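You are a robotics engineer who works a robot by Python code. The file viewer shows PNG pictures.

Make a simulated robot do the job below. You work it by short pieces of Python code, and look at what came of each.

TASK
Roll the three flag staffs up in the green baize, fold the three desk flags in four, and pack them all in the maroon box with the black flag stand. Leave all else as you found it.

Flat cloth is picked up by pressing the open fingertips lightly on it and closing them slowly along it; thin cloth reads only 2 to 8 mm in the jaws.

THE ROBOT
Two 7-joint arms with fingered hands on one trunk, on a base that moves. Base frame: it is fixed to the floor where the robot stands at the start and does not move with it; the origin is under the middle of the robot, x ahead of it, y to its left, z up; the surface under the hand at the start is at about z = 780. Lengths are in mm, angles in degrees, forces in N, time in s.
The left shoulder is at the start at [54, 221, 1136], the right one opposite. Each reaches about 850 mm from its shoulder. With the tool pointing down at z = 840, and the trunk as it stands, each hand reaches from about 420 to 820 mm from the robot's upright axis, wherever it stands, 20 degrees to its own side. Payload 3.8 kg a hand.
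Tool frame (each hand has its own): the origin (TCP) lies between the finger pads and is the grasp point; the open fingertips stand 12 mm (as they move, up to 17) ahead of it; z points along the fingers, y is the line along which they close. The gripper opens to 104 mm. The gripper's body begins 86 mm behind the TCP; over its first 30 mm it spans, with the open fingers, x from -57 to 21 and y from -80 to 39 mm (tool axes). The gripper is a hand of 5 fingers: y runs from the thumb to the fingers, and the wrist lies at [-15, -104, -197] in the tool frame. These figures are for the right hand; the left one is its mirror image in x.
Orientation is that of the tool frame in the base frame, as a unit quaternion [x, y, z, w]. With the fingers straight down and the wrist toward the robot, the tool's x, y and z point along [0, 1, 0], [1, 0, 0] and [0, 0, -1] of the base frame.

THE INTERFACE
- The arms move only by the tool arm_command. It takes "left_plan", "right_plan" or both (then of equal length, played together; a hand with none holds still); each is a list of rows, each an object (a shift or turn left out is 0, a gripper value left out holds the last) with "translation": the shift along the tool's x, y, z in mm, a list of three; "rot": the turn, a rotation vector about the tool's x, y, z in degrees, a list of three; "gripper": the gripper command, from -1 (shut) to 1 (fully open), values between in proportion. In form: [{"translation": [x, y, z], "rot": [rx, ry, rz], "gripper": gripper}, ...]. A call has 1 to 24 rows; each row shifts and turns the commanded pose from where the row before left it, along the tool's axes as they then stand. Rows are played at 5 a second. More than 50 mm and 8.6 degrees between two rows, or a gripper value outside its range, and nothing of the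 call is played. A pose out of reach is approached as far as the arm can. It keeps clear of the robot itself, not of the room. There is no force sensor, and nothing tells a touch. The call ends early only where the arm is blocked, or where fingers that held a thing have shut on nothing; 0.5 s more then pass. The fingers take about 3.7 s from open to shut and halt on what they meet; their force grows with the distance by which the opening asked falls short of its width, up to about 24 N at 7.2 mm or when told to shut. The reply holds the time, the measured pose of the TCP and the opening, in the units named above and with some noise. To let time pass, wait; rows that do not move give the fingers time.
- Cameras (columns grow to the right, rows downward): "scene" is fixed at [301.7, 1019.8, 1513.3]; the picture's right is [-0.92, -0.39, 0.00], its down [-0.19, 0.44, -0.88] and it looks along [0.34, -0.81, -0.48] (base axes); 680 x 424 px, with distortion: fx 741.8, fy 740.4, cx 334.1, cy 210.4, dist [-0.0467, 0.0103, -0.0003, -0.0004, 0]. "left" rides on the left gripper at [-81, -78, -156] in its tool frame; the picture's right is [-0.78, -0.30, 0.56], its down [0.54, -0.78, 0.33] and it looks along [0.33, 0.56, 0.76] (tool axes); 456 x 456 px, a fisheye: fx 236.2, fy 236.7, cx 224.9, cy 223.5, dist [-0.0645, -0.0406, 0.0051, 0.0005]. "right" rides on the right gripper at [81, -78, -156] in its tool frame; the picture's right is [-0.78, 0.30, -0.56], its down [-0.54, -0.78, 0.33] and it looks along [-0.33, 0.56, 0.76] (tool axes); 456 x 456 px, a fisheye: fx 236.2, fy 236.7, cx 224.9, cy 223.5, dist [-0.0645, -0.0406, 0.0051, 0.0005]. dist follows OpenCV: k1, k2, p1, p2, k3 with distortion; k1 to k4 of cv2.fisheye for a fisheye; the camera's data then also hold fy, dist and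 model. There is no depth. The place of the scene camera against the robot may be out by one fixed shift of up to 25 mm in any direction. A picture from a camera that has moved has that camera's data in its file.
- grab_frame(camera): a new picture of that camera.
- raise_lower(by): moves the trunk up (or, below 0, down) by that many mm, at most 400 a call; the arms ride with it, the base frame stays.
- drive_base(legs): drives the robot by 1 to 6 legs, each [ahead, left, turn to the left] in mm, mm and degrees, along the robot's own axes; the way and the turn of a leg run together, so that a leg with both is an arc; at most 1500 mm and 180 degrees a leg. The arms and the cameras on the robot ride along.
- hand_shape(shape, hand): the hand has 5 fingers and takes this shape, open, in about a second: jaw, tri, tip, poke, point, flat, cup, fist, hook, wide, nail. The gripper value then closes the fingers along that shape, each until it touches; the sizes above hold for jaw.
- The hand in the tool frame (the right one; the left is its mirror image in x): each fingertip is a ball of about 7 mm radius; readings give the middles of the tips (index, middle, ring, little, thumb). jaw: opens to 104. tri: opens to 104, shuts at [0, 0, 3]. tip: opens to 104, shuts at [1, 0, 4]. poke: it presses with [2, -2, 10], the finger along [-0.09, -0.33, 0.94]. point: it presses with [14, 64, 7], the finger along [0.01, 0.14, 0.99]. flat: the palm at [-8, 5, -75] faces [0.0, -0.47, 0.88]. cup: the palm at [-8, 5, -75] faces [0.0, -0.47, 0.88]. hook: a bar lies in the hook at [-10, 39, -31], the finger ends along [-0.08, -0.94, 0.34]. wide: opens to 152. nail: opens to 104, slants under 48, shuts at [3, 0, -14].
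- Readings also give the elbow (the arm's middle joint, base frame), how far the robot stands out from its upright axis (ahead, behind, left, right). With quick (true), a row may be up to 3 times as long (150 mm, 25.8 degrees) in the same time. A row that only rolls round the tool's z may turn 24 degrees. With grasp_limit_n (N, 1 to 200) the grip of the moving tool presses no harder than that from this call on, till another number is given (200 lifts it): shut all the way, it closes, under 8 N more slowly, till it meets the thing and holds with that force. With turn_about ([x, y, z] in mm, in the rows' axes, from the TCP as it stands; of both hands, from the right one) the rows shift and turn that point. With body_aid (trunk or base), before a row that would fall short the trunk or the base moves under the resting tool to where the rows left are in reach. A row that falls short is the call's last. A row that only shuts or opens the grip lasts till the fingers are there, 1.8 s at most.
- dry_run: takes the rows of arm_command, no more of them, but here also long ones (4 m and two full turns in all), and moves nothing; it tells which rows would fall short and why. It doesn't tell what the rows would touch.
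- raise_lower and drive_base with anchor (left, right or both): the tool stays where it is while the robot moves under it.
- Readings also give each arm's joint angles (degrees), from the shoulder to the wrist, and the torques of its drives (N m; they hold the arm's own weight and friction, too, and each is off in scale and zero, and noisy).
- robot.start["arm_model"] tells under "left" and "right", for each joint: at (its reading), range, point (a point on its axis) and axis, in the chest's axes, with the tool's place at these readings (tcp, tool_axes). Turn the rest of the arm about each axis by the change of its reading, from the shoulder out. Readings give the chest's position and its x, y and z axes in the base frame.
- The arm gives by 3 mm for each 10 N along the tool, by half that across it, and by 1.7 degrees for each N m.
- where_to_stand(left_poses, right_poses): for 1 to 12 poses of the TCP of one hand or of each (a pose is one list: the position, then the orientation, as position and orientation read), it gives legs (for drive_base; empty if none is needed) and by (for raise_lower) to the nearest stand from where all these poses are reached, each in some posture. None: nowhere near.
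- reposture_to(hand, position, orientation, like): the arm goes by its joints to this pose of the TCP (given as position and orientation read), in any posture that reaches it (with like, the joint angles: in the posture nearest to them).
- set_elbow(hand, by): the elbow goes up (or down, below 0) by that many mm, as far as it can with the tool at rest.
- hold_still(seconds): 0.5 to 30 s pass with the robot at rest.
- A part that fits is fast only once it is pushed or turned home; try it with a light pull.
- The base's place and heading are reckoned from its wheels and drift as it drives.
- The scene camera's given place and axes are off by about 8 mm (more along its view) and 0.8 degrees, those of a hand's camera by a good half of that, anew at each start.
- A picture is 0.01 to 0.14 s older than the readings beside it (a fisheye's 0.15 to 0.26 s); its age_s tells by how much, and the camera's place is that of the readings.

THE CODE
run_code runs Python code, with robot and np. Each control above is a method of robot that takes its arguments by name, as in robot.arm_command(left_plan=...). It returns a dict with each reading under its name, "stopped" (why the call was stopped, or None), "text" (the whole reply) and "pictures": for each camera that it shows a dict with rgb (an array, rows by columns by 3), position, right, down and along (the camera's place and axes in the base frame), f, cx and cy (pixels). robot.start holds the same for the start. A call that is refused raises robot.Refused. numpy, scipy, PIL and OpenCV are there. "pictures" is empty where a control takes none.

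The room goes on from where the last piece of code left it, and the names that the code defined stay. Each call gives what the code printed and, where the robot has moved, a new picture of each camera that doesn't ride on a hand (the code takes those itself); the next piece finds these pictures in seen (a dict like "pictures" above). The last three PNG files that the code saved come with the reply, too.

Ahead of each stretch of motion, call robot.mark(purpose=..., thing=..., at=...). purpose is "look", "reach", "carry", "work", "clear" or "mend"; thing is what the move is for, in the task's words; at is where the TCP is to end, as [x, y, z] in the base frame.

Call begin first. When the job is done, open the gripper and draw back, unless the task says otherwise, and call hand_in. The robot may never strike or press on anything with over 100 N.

Request:
begin()

```text
The code runs in /workdir/runs/start0.
time_s: 0.0
left_position: [498.3, 298.7, 961.1]
left_orientation: [0.705, 0.71, 0.0, 0.001]
left_width: 103.7
left_shape: jaw
left_fingertips: [[-6.5, 57.7, 3.2], [11.3, 59.4, 3.7], [28.0, 60.2, 0.1], [43.5, 57.1, -19.2], [0.0, -58.9, 1.7]]
left_joint angles: [31.2, 46.6, -2.8, 122.3, 43.8, -96.5, 25.1]
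left_joint torques: [9.73, 7.1, 5.7, 3.48, -0.32, 0.62, -0.23]
left_elbow: [158.0, 432.1, 961.0]
right_position: [512.5, -201.8, 1004.5]
right_orientation: [0.705, 0.709, 0.002, -0.001]
right_width: 103.7
right_shape: jaw
right_fingertips: [[6.7, 57.4, 3.5], [-10.6, 59.3, 4.0], [-27.8, 57.9, -0.4], [-43.1, 57.1, -18.9], [0.4, -58.7, 2.8]]
right_joint angles: [61.3, 50.7, -35.1, 120.7, 50.6, -97.1, 45.5]
right_joint torques: [11.67, 3.42, 6.87, 0.95, -0.49, 0.59, -0.09]
right_elbow: [225.9, -436.2, 1035.0]
trunk travel left (down, up): [-215.0, 241.0]
robot x, y, heading: [-0.9, 0.1, -0.1]
stands out: [590.0, 320.0, 510.0, 520.0]
chest position: [14.6, 0.0, 1142.3]
chest axes: [[0.9883, -0.0001, -0.1528], [0.0001, 1.0, 0.0], [0.1528, 0.0, 0.9883]]
at 0 s; pictures: scene
```

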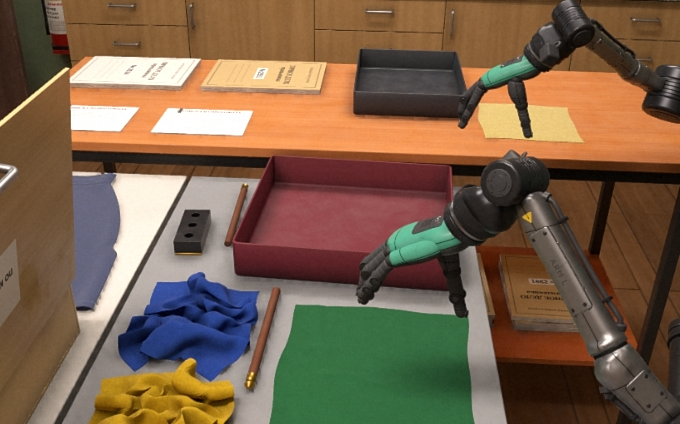

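```python
import numpy as np, cv2
from PIL import Image
print(robot.start.keys())
print(robot.start['arm_model'])
def save(p,name,scale=2):
    im=Image.fromarray(p['rgb']); im=im.resize((im.width*scale,im.height*scale),Image.LANCZOS); im.save(name)
P={}
for c in ['scene','left','right']:
    r=robot.grab_frame(camera=c)
    P[c]=r['pictures'][c]
    print({k:v for k,v in P[c].items() if k!='rgb'})
    save(P[c],c+'.png')
print(r['text'])
```

```text
dict_keys(['stopped', 'text', 'time_s', 'left_position', 'left_orientation', 'left_width', 'left_shape', 'left_fingertips', 'left_joint angles', 'left_joint torques', 'left_elbow', 'right_position', 'right_orientation', 'right_width', 'right_shape', 'right_fingertips', 'right_joint angles', 'right_joint torques', 'right_elbow', 'trunk travel left (down, up)', 'robot x, y, heading', 'stands out', 'chest position', 'chest axes', 'pictures', 'arm_model'])
{'left': {'at': [31.21, 46.59, -2.82, 122.31, 43.78, -96.53, 25.12], 'range': [[-66.0, 170.0], [-23.0, 147.0], [-147.0, 147.0], [2.0, 144.0], [-164.0, 164.0], [-115.0, 115.0], [-172.0, 172.0]], 'point': [[39.7, 152.1, 0.2], [39.7, 221.1, 0.2], [70.9, 284.7, -51.3], [169.5, 432.2, -157.0], [249.6, 406.1, -87.8], [371.7, 313.1, 74.1], [411.1, 313.3, 35.8]], 'axis': [[0.0, -1.0, 0.0], [0.8552, 0.0, 0.5183], [-0.3562, -0.7265, 0.5877], [0.3341, -0.6863, -0.646], [-0.5471, 0.4169, -0.7258], [-0.2898, -0.9079, -0.303], [-0.7179, -0.0031, 0.6961]], 'slides': [False, False, False, False, False, False, False], 'tcp': [505.4, 298.6, -104.6], 'tool_axes': [[-0.0063, 1.0, -0.002], [0.988, 0.0066, 0.1544], [0.1545, -0.001, -0.988]]}, 'right': {'at': [61.29, 50.69, -35.14, 120.66, 50.56, -97.11, 45.49], 'range': [[-66.0, 170.0], [-23.0, 147.0], [-147.0, 147.0], [2.0, 144.0], [-164.0, 164.0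], [-115.0, 115.0], [-172.0, 172.0]], 'point': [[39.7, -152.1, 0.2], [39.7, -221.1, 0.2], [88.4, -288.9, -26.4], [225.1, -436.3, -73.7], [292.1, -376.1, -12.1], [379.1, -218.2, 119.1], [418.6, -217.8, 80.8]], 'axis': [[0.0, -1.0, 0.0], [-0.4801, 0.0, -0.8772], [0.5557, -0.7737, -0.3042], [-0.2786, -0.5181, 0.8087], [0.3904, 0.7082, 0.5882], [0.5006, -0.6995, 0.51], [0.7184, 0.007, -0.6956]], 'slides': [False, False, False, False, False, False, False], 'tcp': [512.8, -201.7, -59.5], 'tool_axes': [[-0.0065, 1.0, 0.0033], [0.9879, 0.0059, 0.1551], [0.1551, 0.0043, -0.9879]]}}
{'position': array([ 301.7, 1019.8, 1513.3]), 'right': array([-0.9213, -0.389 ,  0.    ]), 'down': array([-0.1867,  0.4423, -0.8772]), 'along': array([ 0.3412, -0.8082, -0.4801]), 'f': 741.8, 'cx': 334.1, 'cy': 210.4, 'fy': 740.4, 'dist': array([-0.0467,  0.0103, -0.0003, -0.0004,  0.    ]), 'model': 'radial', 'age_s': 0.099}
{'position': array([ 421.6,  217.5, 1117.1]), 'right': array([-0.2896, -0.7787, -0.5566]), 'down': array([-0.7801,  0.529 , -0.3342]), 'along': array([ 0.5546,  0.3374, -0.7606]), 'f': 236.2, 'cx': 224.9, 'cy': 223.5, 'fy': 236.7, 'dist': array([-0.0645, -0.0406,  0.0051,  0.0005]), 'model': 'fisheye', 'age_s': 0.237}
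{'position': array([ 434.1, -120.9, 1160.8]), 'right': array([ 0.2999, -0.7765,  0.5541]), 'down': array([-0.7726, -0.5384, -0.3365]), 'along': array([ 0.5596, -0.3271, -0.7614]), 'f': 236.2, 'cx': 224.9, 'cy': 223.5, 'fy': 236.7, 'dist': array([-0.0645, -0.0406,  0.0051,  0.0005]), 'model': 'fisheye', 'age_s': 0.199}
taken
at 0 s; pictures: scene.png, left.png, right.png
```

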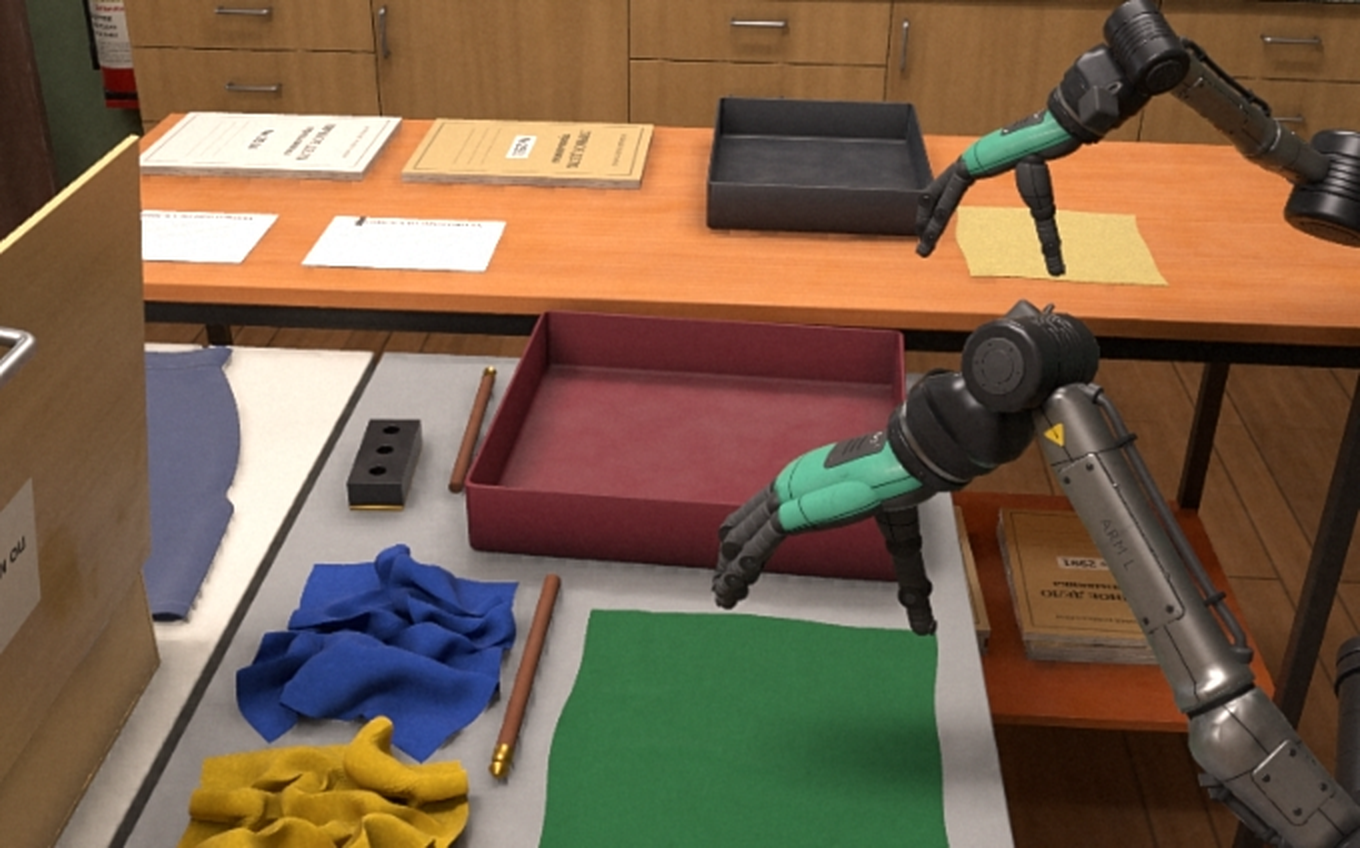

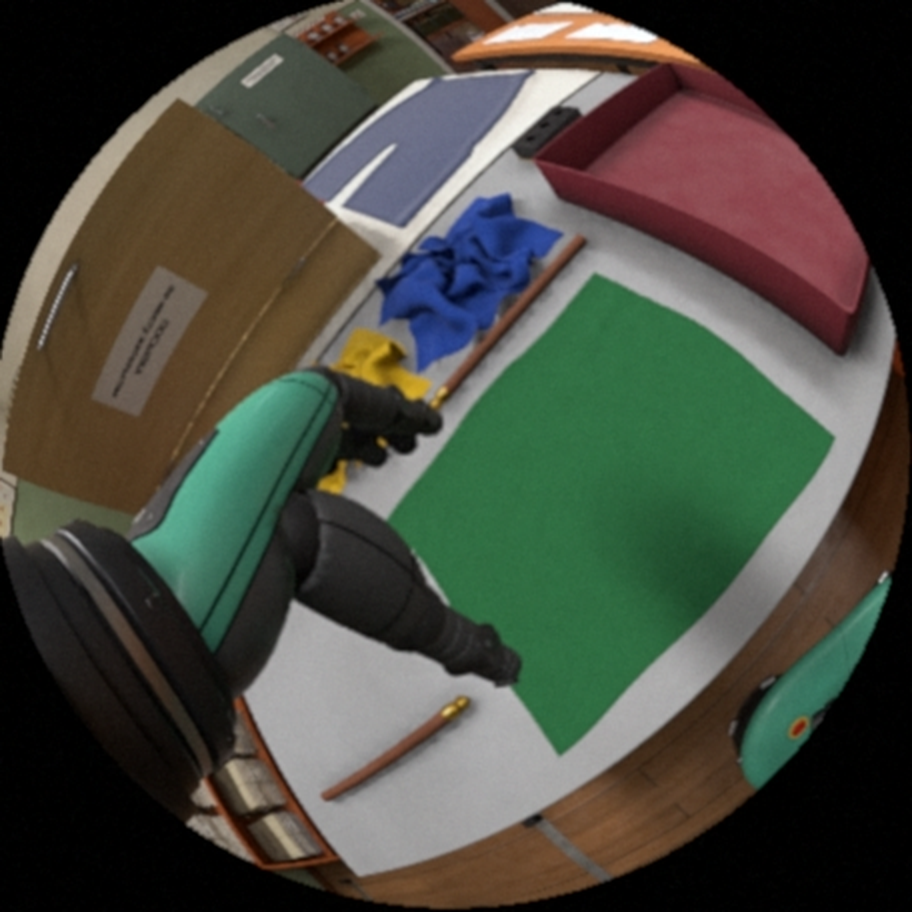

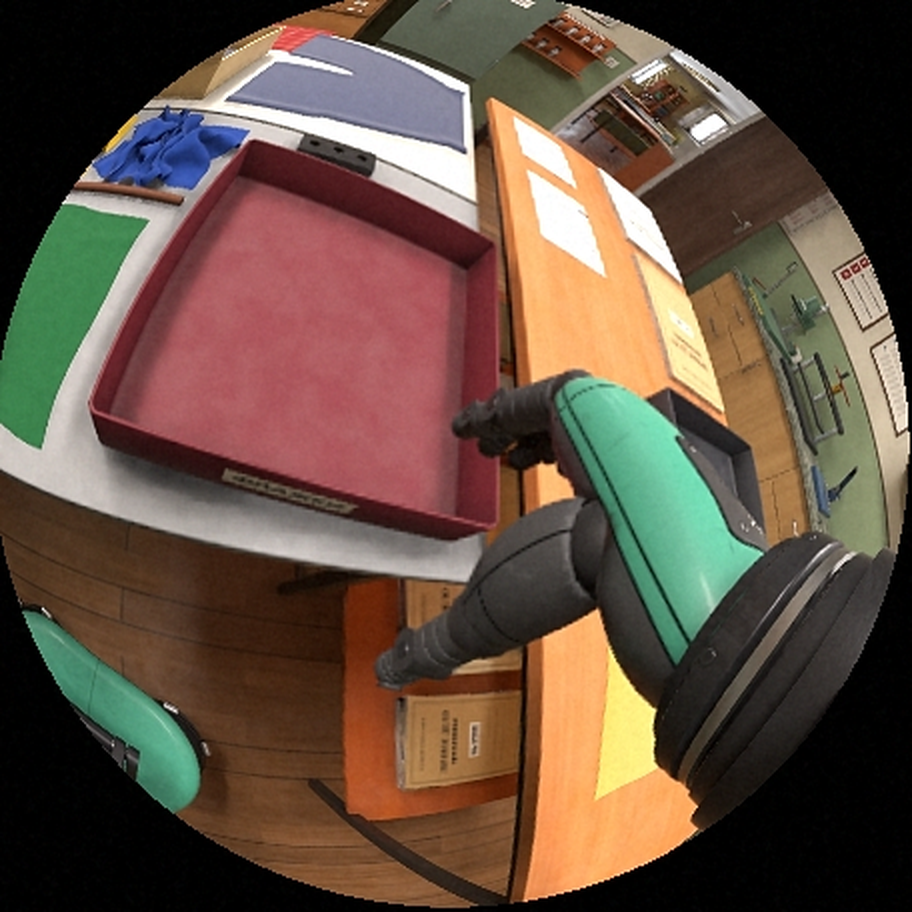

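```python
from scipy.spatial.transform import Rotation as Rot
from PIL import ImageDraw
def proj(p,X):
    X=np.asarray(X,float); sh=X.shape[:-1]; X=X.reshape(-1,3)-p['position']
    R=np.array([p['right'],p['down'],p['along']]); c=X@R.T
    d=p['dist']
    if p['model']=='fisheye':
        r=np.hypot(c[:,0],c[:,1]); th=np.arctan2(r,c[:,2])
        td=th*(1+d[0]*th**2+d[1]*th**4+d[2]*th**6+d[3]*th**8)
        s=td/np.maximum(r,1e-9); u=c[:,0]*s; v=c[:,1]*s
        bad=th>1.42
    else:
        z=np.maximum(c[:,2],1e-6);x=c[:,0]/z;y=c[:,1]/z;r2=x*x+y*y
        k=1+d[0]*r2+d[1]*r2**2+d[4]*r2**3
        u=x*k+2*d[2]*x*y+d[3]*(r2+2*x*x); v=y*k+d[2]*(r2+2*y*y)+2*d[3]*x*y
        bad=(c[:,2]<1)|(r2>1)
    o=np.stack([u*p['f']+p['cx'],v*p['fy']+p['cy']],1); o[bad]=-1000
    return o.reshape(sh+(2,))
def ray(p,u,v):
    K=np.array([[p['f'],0,p['cx']],[0,p['fy'],p['cy']],[0,0,1.]])
    if p['model']=='fisheye':
        x=(u-p['cx'])/p['f'];y=(v-p['cy'])/p['fy'];td=np.hypot(x,y);th=td;d=p['dist']
        for i in range(40):
            th=td/(1+d[0]*th**2+d[1]*th**4+d[2]*th**6+d[3]*th**8)
        c=np.array([x/max(td,1e-9)*np.sin(th),y/max(td,1e-9)*np.sin(th),np.cos(th)])
    else:
        q=cv2.undistortPoints(np.array([[[u,v]]],float),K,np.array(p['dist'])).ravel(); c=np.array([q[0],q[1],1])
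    w=c@np.array([p['right'],p['down'],p['along']]); return w/np.linalg.norm(w)
def hit(p,u,v,z=780):
    w=ray(p,u,v); return p['position']+w*(z-p['position'][2])/w[2]
def tri(obs):
    A=np.zeros((3,3));b=np.zeros(3)
    for p,u,v in obs:
        w=ray(p,u,v);M=np.eye(3)-np.outer(w,w);A+=M;b+=M@p['position']
    X=np.linalg.solve(A,b)
    return X,[np.linalg.norm(np.cross(X-p['position'],ray(p,u,v))).round(1) for p,u,v in obs]
def ortho(p,name,xr=(350,1100),yr=(-400,800),z=780,s=1.0,grid=50,pts=None,ret=False):
    # picture up = +x, left = +y
    H=int((xr[1]-xr[0])*s);W=int((yr[1]-yr[0])*s)
    xs=xr[1]-(np.arange(H)+.5)/s; ys=yr[1]-(np.arange(W)+.5)/s
    X=np.stack(list(np.meshgrid(xs,ys,indexing='ij'))+[np.full((H,W),z)],-1)
    uv=proj(p,X).astype(np.float32)
    im=cv2.remap(p['rgb'],uv[...,0],uv[...,1],cv2.INTER_CUBIC)
    if ret: return im
    I=Image.fromarray(im).convert('RGBA');O=Image.new('RGBA',I.size,(0,0,0,0));D=ImageDraw.Draw(O)
    if grid:
        for x in range(int(np.ceil(xr[0]/grid))*grid,int(xr[1])+1,grid):
            r=(xr[1]-x)*s;D.line([(0,r),(W,r)],fill=(255,255,255,70));D.text((2,r-11),str(x),fill=(255,255,0,255))
        for y in range(int(np.ceil(yr[0]/grid))*grid,int(yr[1])+1,grid):
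            c=(yr[1]-y)*s;D.line([(c,0),(c,H)],fill=(255,255,255,70));D.text((c+2,2),str(y),fill=(255,255,0,255))
    for q in (pts or []):
        r=(xr[1]-q[0])*s;c=(yr[1]-q[1])*s;D.ellipse([c-3,r-3,c+3,r+3],outline=(255,0,255,255))
    Image.alpha_composite(I,O).convert('RGB').save(name)
for c in P: ortho(P[c],'o_'+c+'.png',xr=(300,1400),yr=(-500,900))
```

```text
at 0 s; pictures: o_scene.png, o_left.png, o_right.png
```

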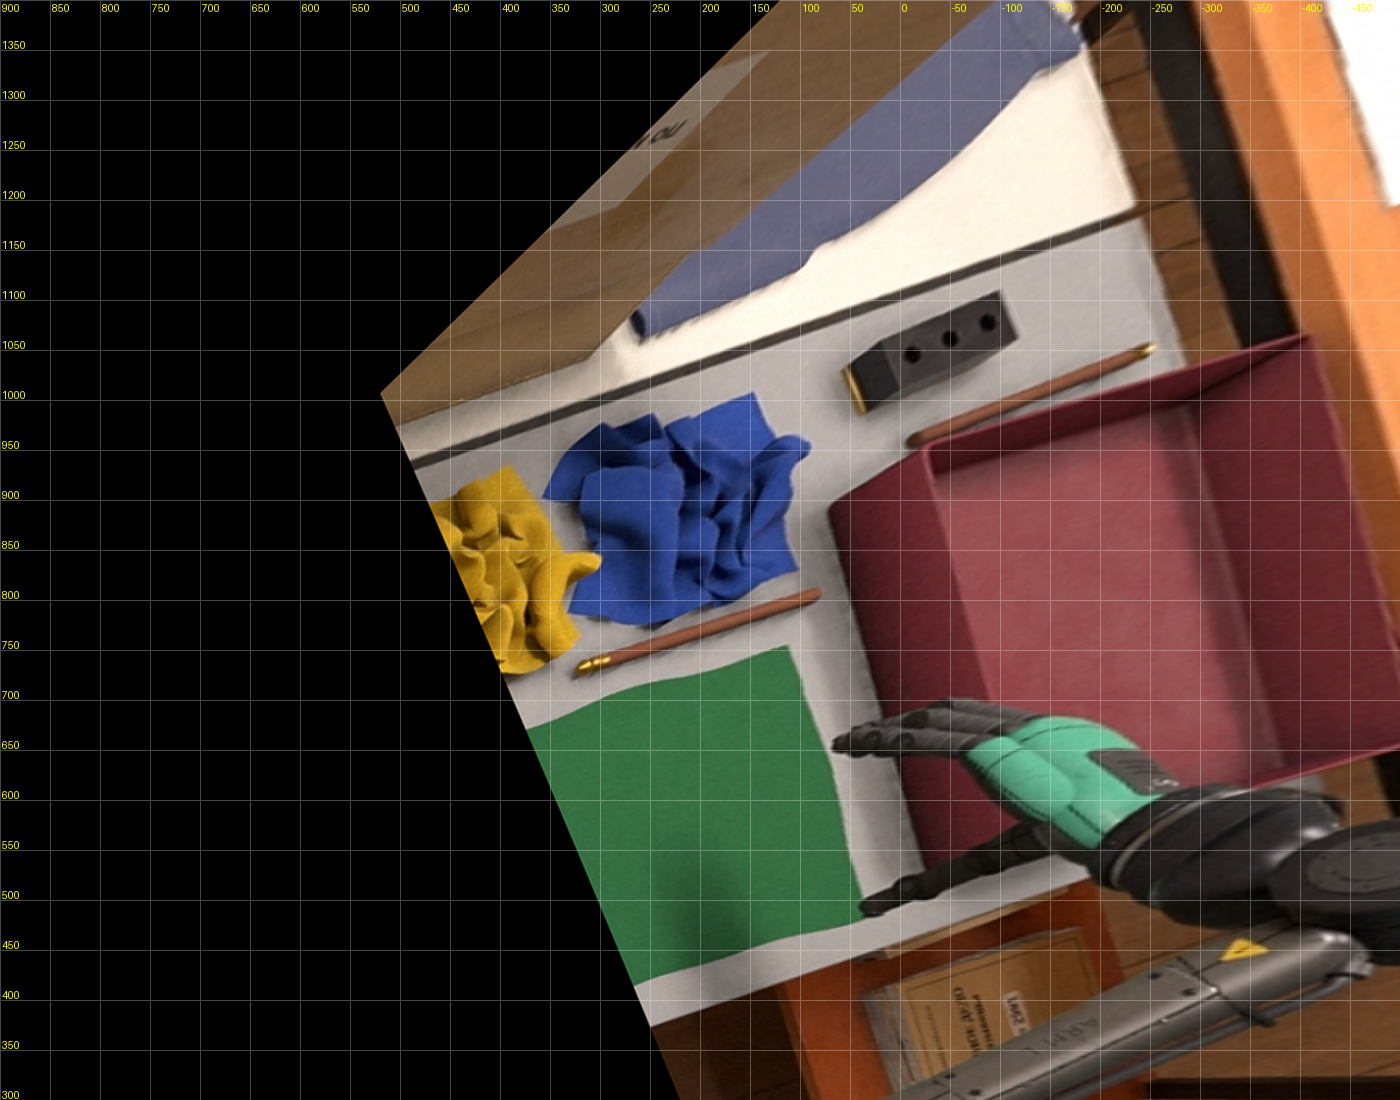

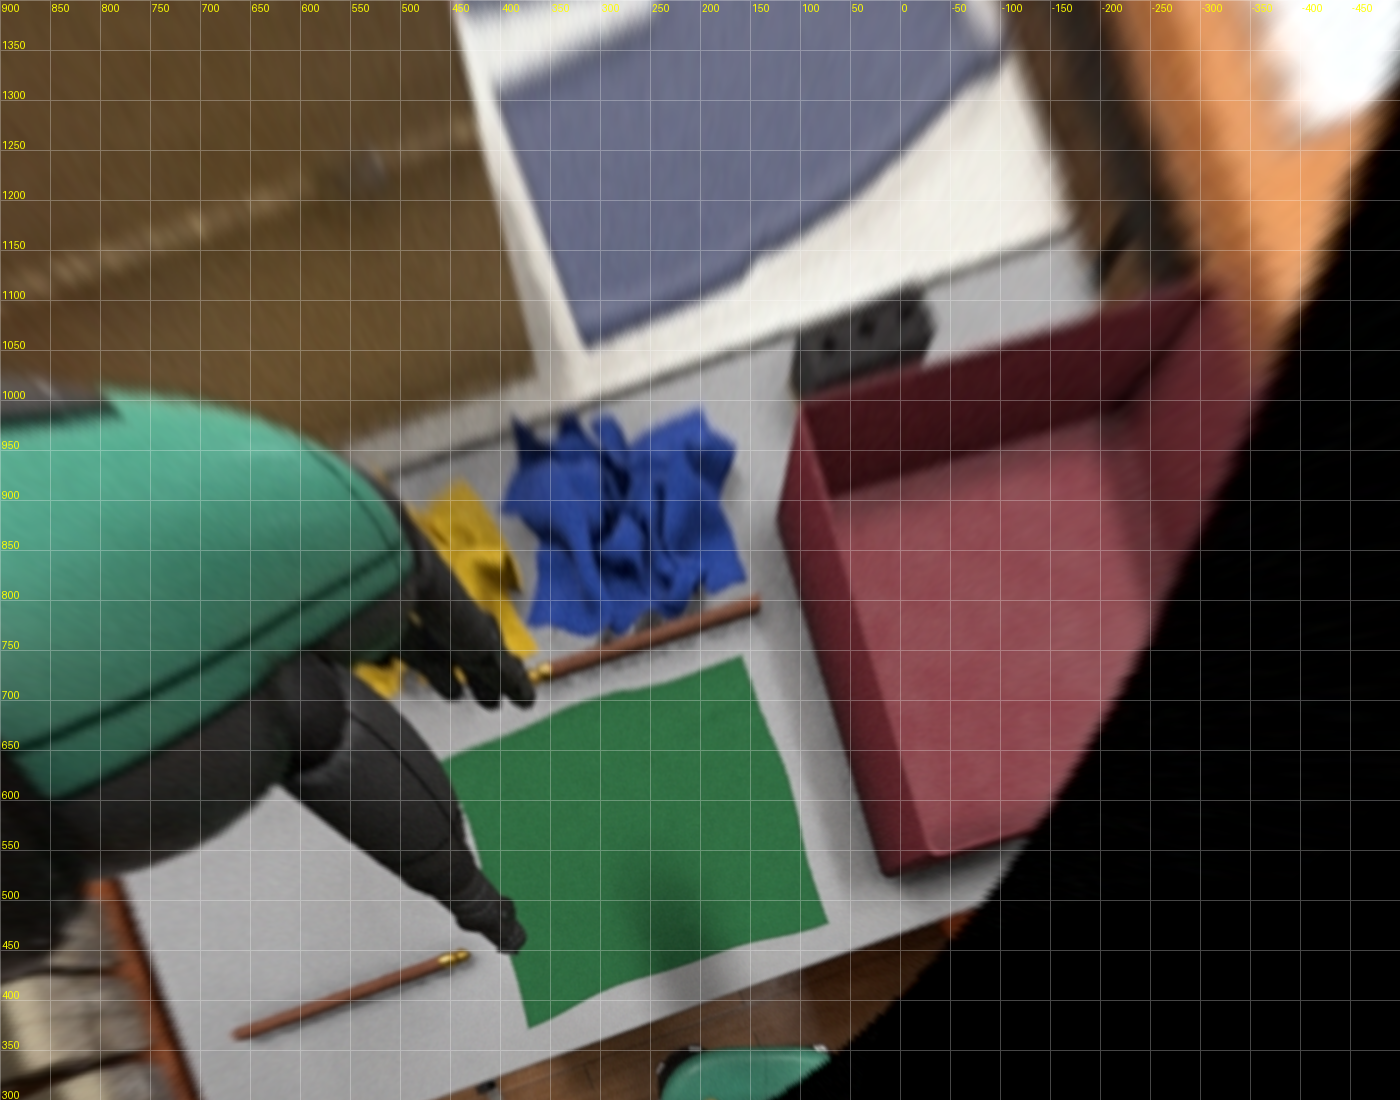

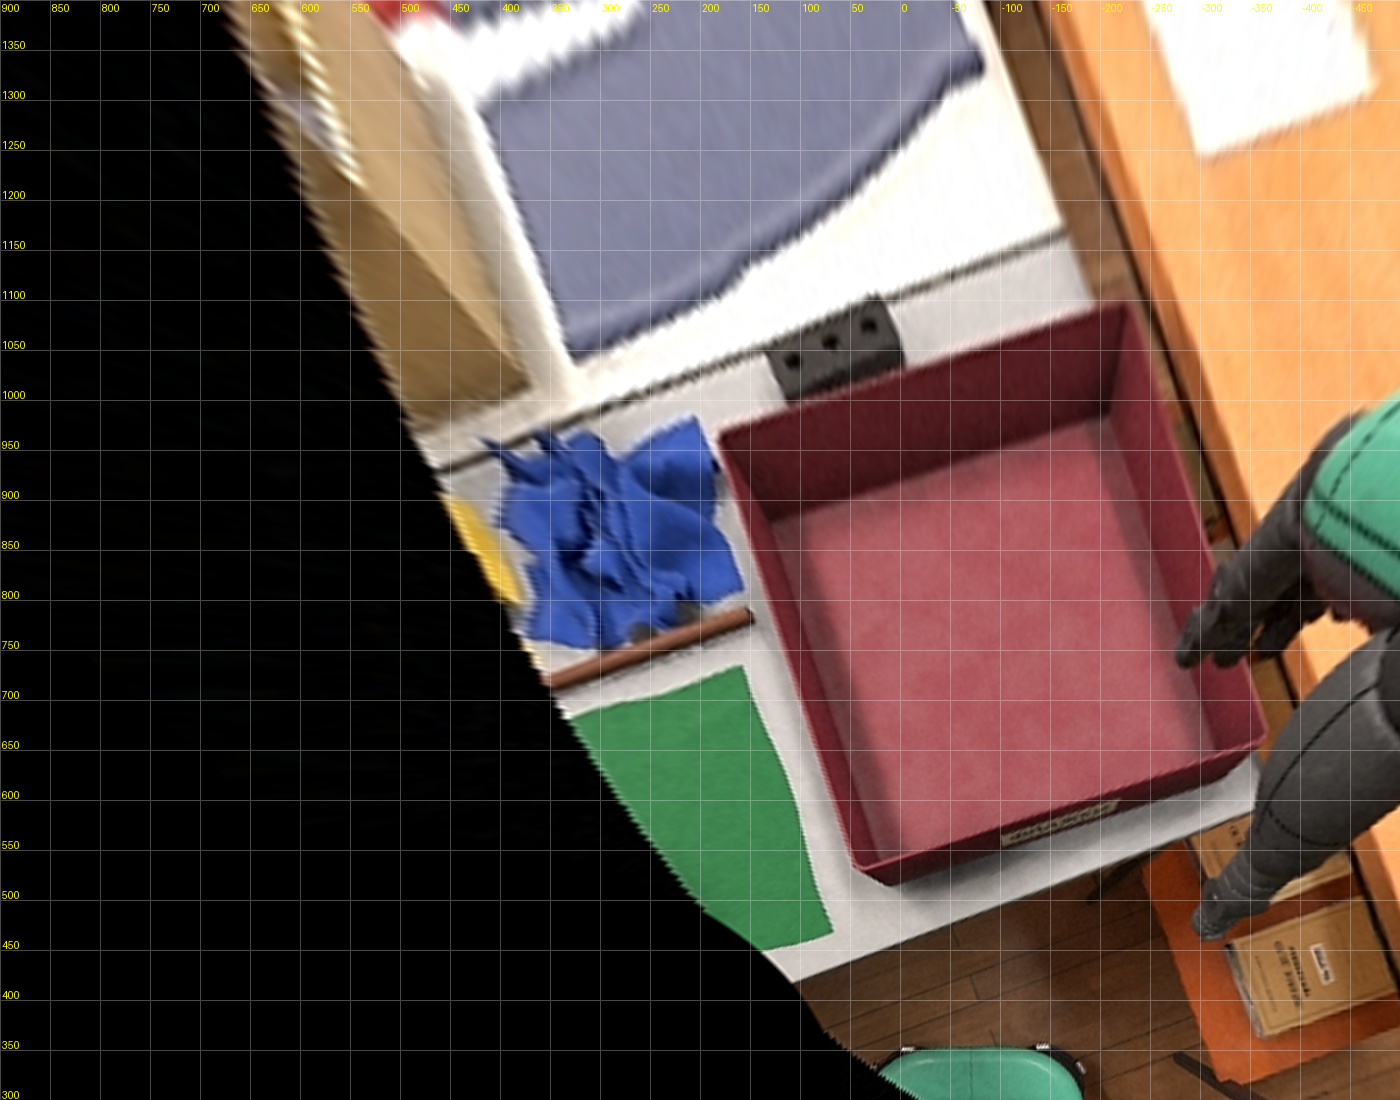

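```python
def view(p,target,name,fov=60,N=900,ret=False):
    a=np.array(target,float)-p['position'];a/=np.linalg.norm(a)
    r=np.cross(a,[0,0,1.]);r/=np.linalg.norm(r);d=np.cross(a,r)
    t=np.tan(np.radians(fov/2));g=np.linspace(-t,t,N)
    U,V=np.meshgrid(g,g)
    X=p['position']+1000*(a+U[...,None]*r+V[...,None]*d)
    uv=proj(p,X).astype(np.float32)
    im=cv2.remap(p['rgb'],uv[...,0],uv[...,1],cv2.INTER_CUBIC)
    if ret: return im
    Image.fromarray(im).save(name)
view(P['right'],[1300,300,780],'a.png',fov=55)
view(P['left'],[1100,500,950],'b.png',fov=90)
view(P['left'],[450,700,780],'c.png',fov=80)
```

```text
at 0 s; pictures: a.png, b.png, c.png
```

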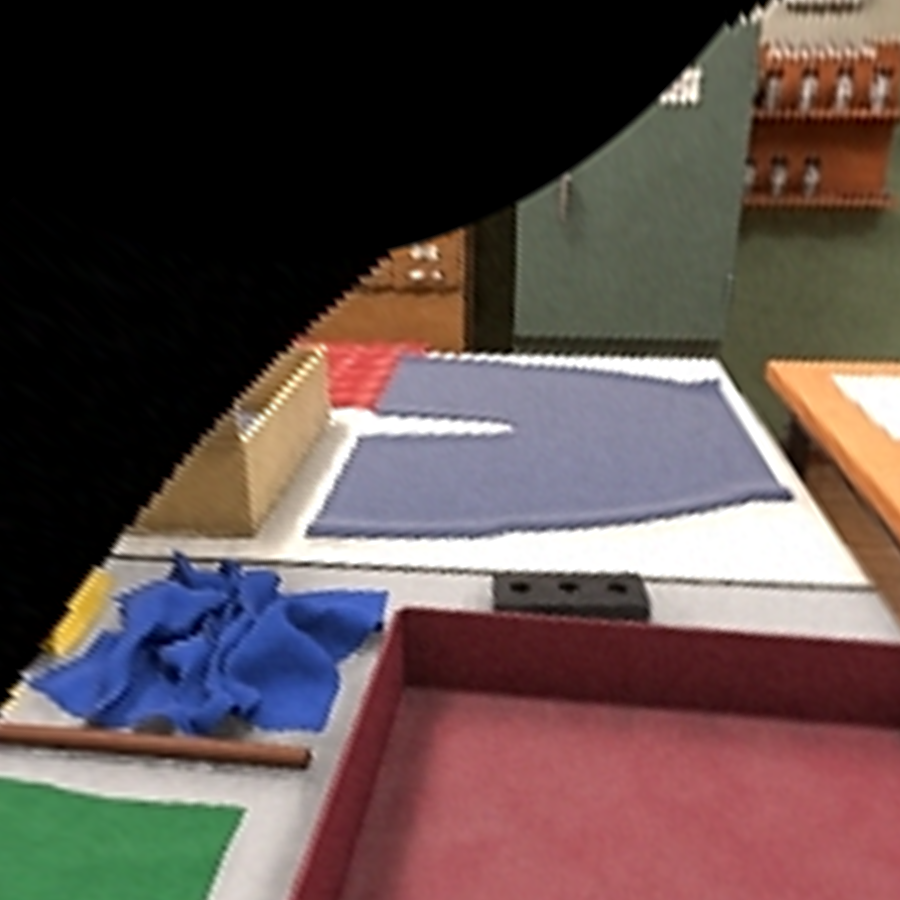

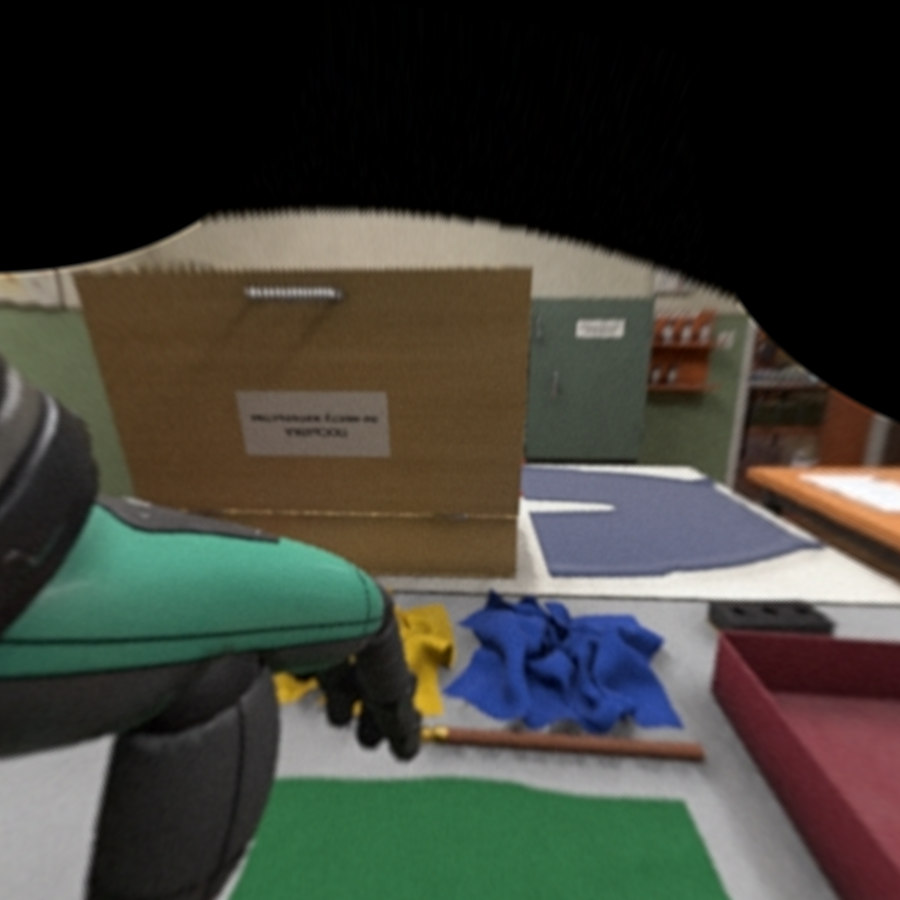

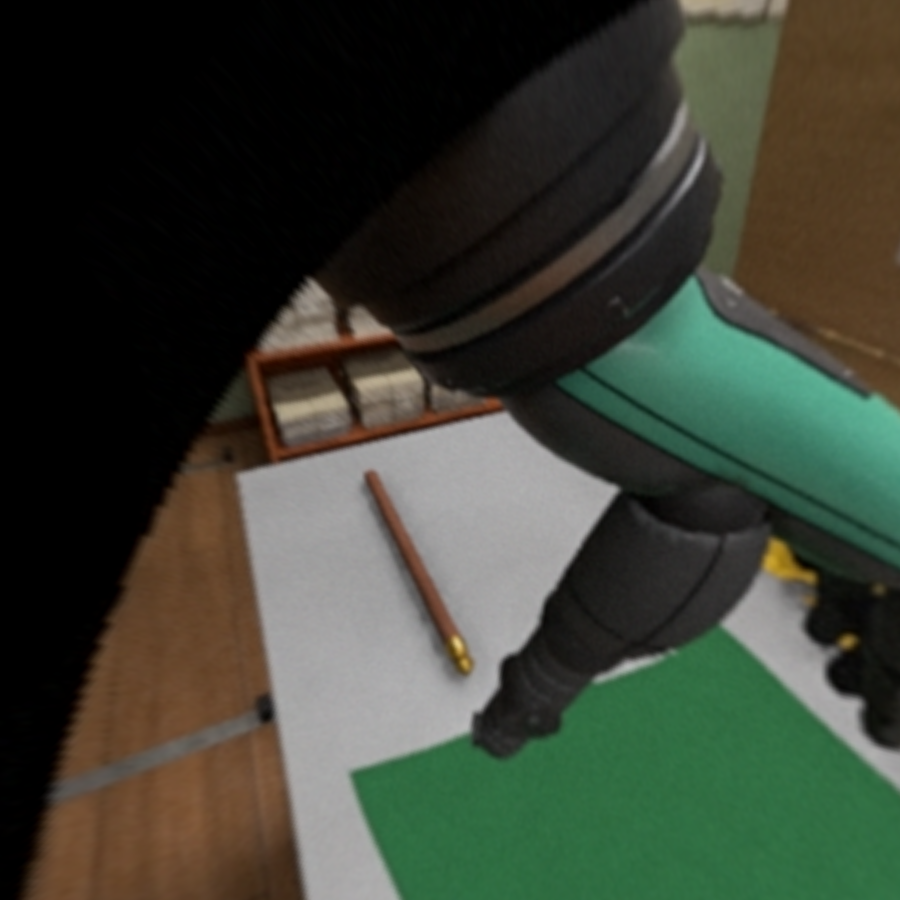

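```python
def crop(p,box,name,s=5,step=10,pts=None):
    x0,y0,x1,y1=box
    rgb=p['rgb'] if isinstance(p,dict) else p
    im=Image.fromarray(rgb[y0:y1,x0:x1]).resize(((x1-x0)*s,(y1-y0)*s),Image.BICUBIC).convert('RGBA')
    O=Image.new('RGBA',im.size,(0,0,0,0));D=ImageDraw.Draw(O)
    if step:
        for x in range(-(-x0//step)*step,x1,step):
            c=(x-x0+.5)*s;D.line([(c,0),(c,im.height)],fill=(255,255,255,45));D.text((c+1,1),str(x),fill=(255,255,0,255))
        for y in range(-(-y0//step)*step,y1,step):
            r=(y-y0+.5)*s;D.line([(0,r),(im.width,r)],fill=(255,255,255,45));D.text((1,r+1),str(y),fill=(255,255,0,255))
    for q in (pts if pts is not None else []):
        c=(q[0]-x0+.5)*s;r=(q[1]-y0+.5)*s;D.ellipse([c-3,r-3,c+3,r+3],outline=(255,0,255,255))
    Image.alpha_composite(im,O).convert('RGB').save(name)
def avg(c,n=4):
    ps=[robot.grab_frame(camera=c)['pictures'][c] for i in range(n)]
    p=dict(ps[-1]);p['rgb']=np.mean([q['rgb'] for q in ps],0).round().astype(np.uint8)
    for k in ['position','right','down','along']: p[k]=np.mean([q[k] for q in ps],0)
    return p
P0={c:avg(c) for c in ['scene','left','right']}
crop(P0['scene'],(150,100,550,424),'a.png',s=4,step=20)
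crop(P0['left'],(150,20,456,440),'b.png',s=4,step=20)
crop(P0['right'],(0,40,280,360),'c.png',s=4,step=20)
```

```text
at 0 s; pictures: a.png, b.png, c.png
```

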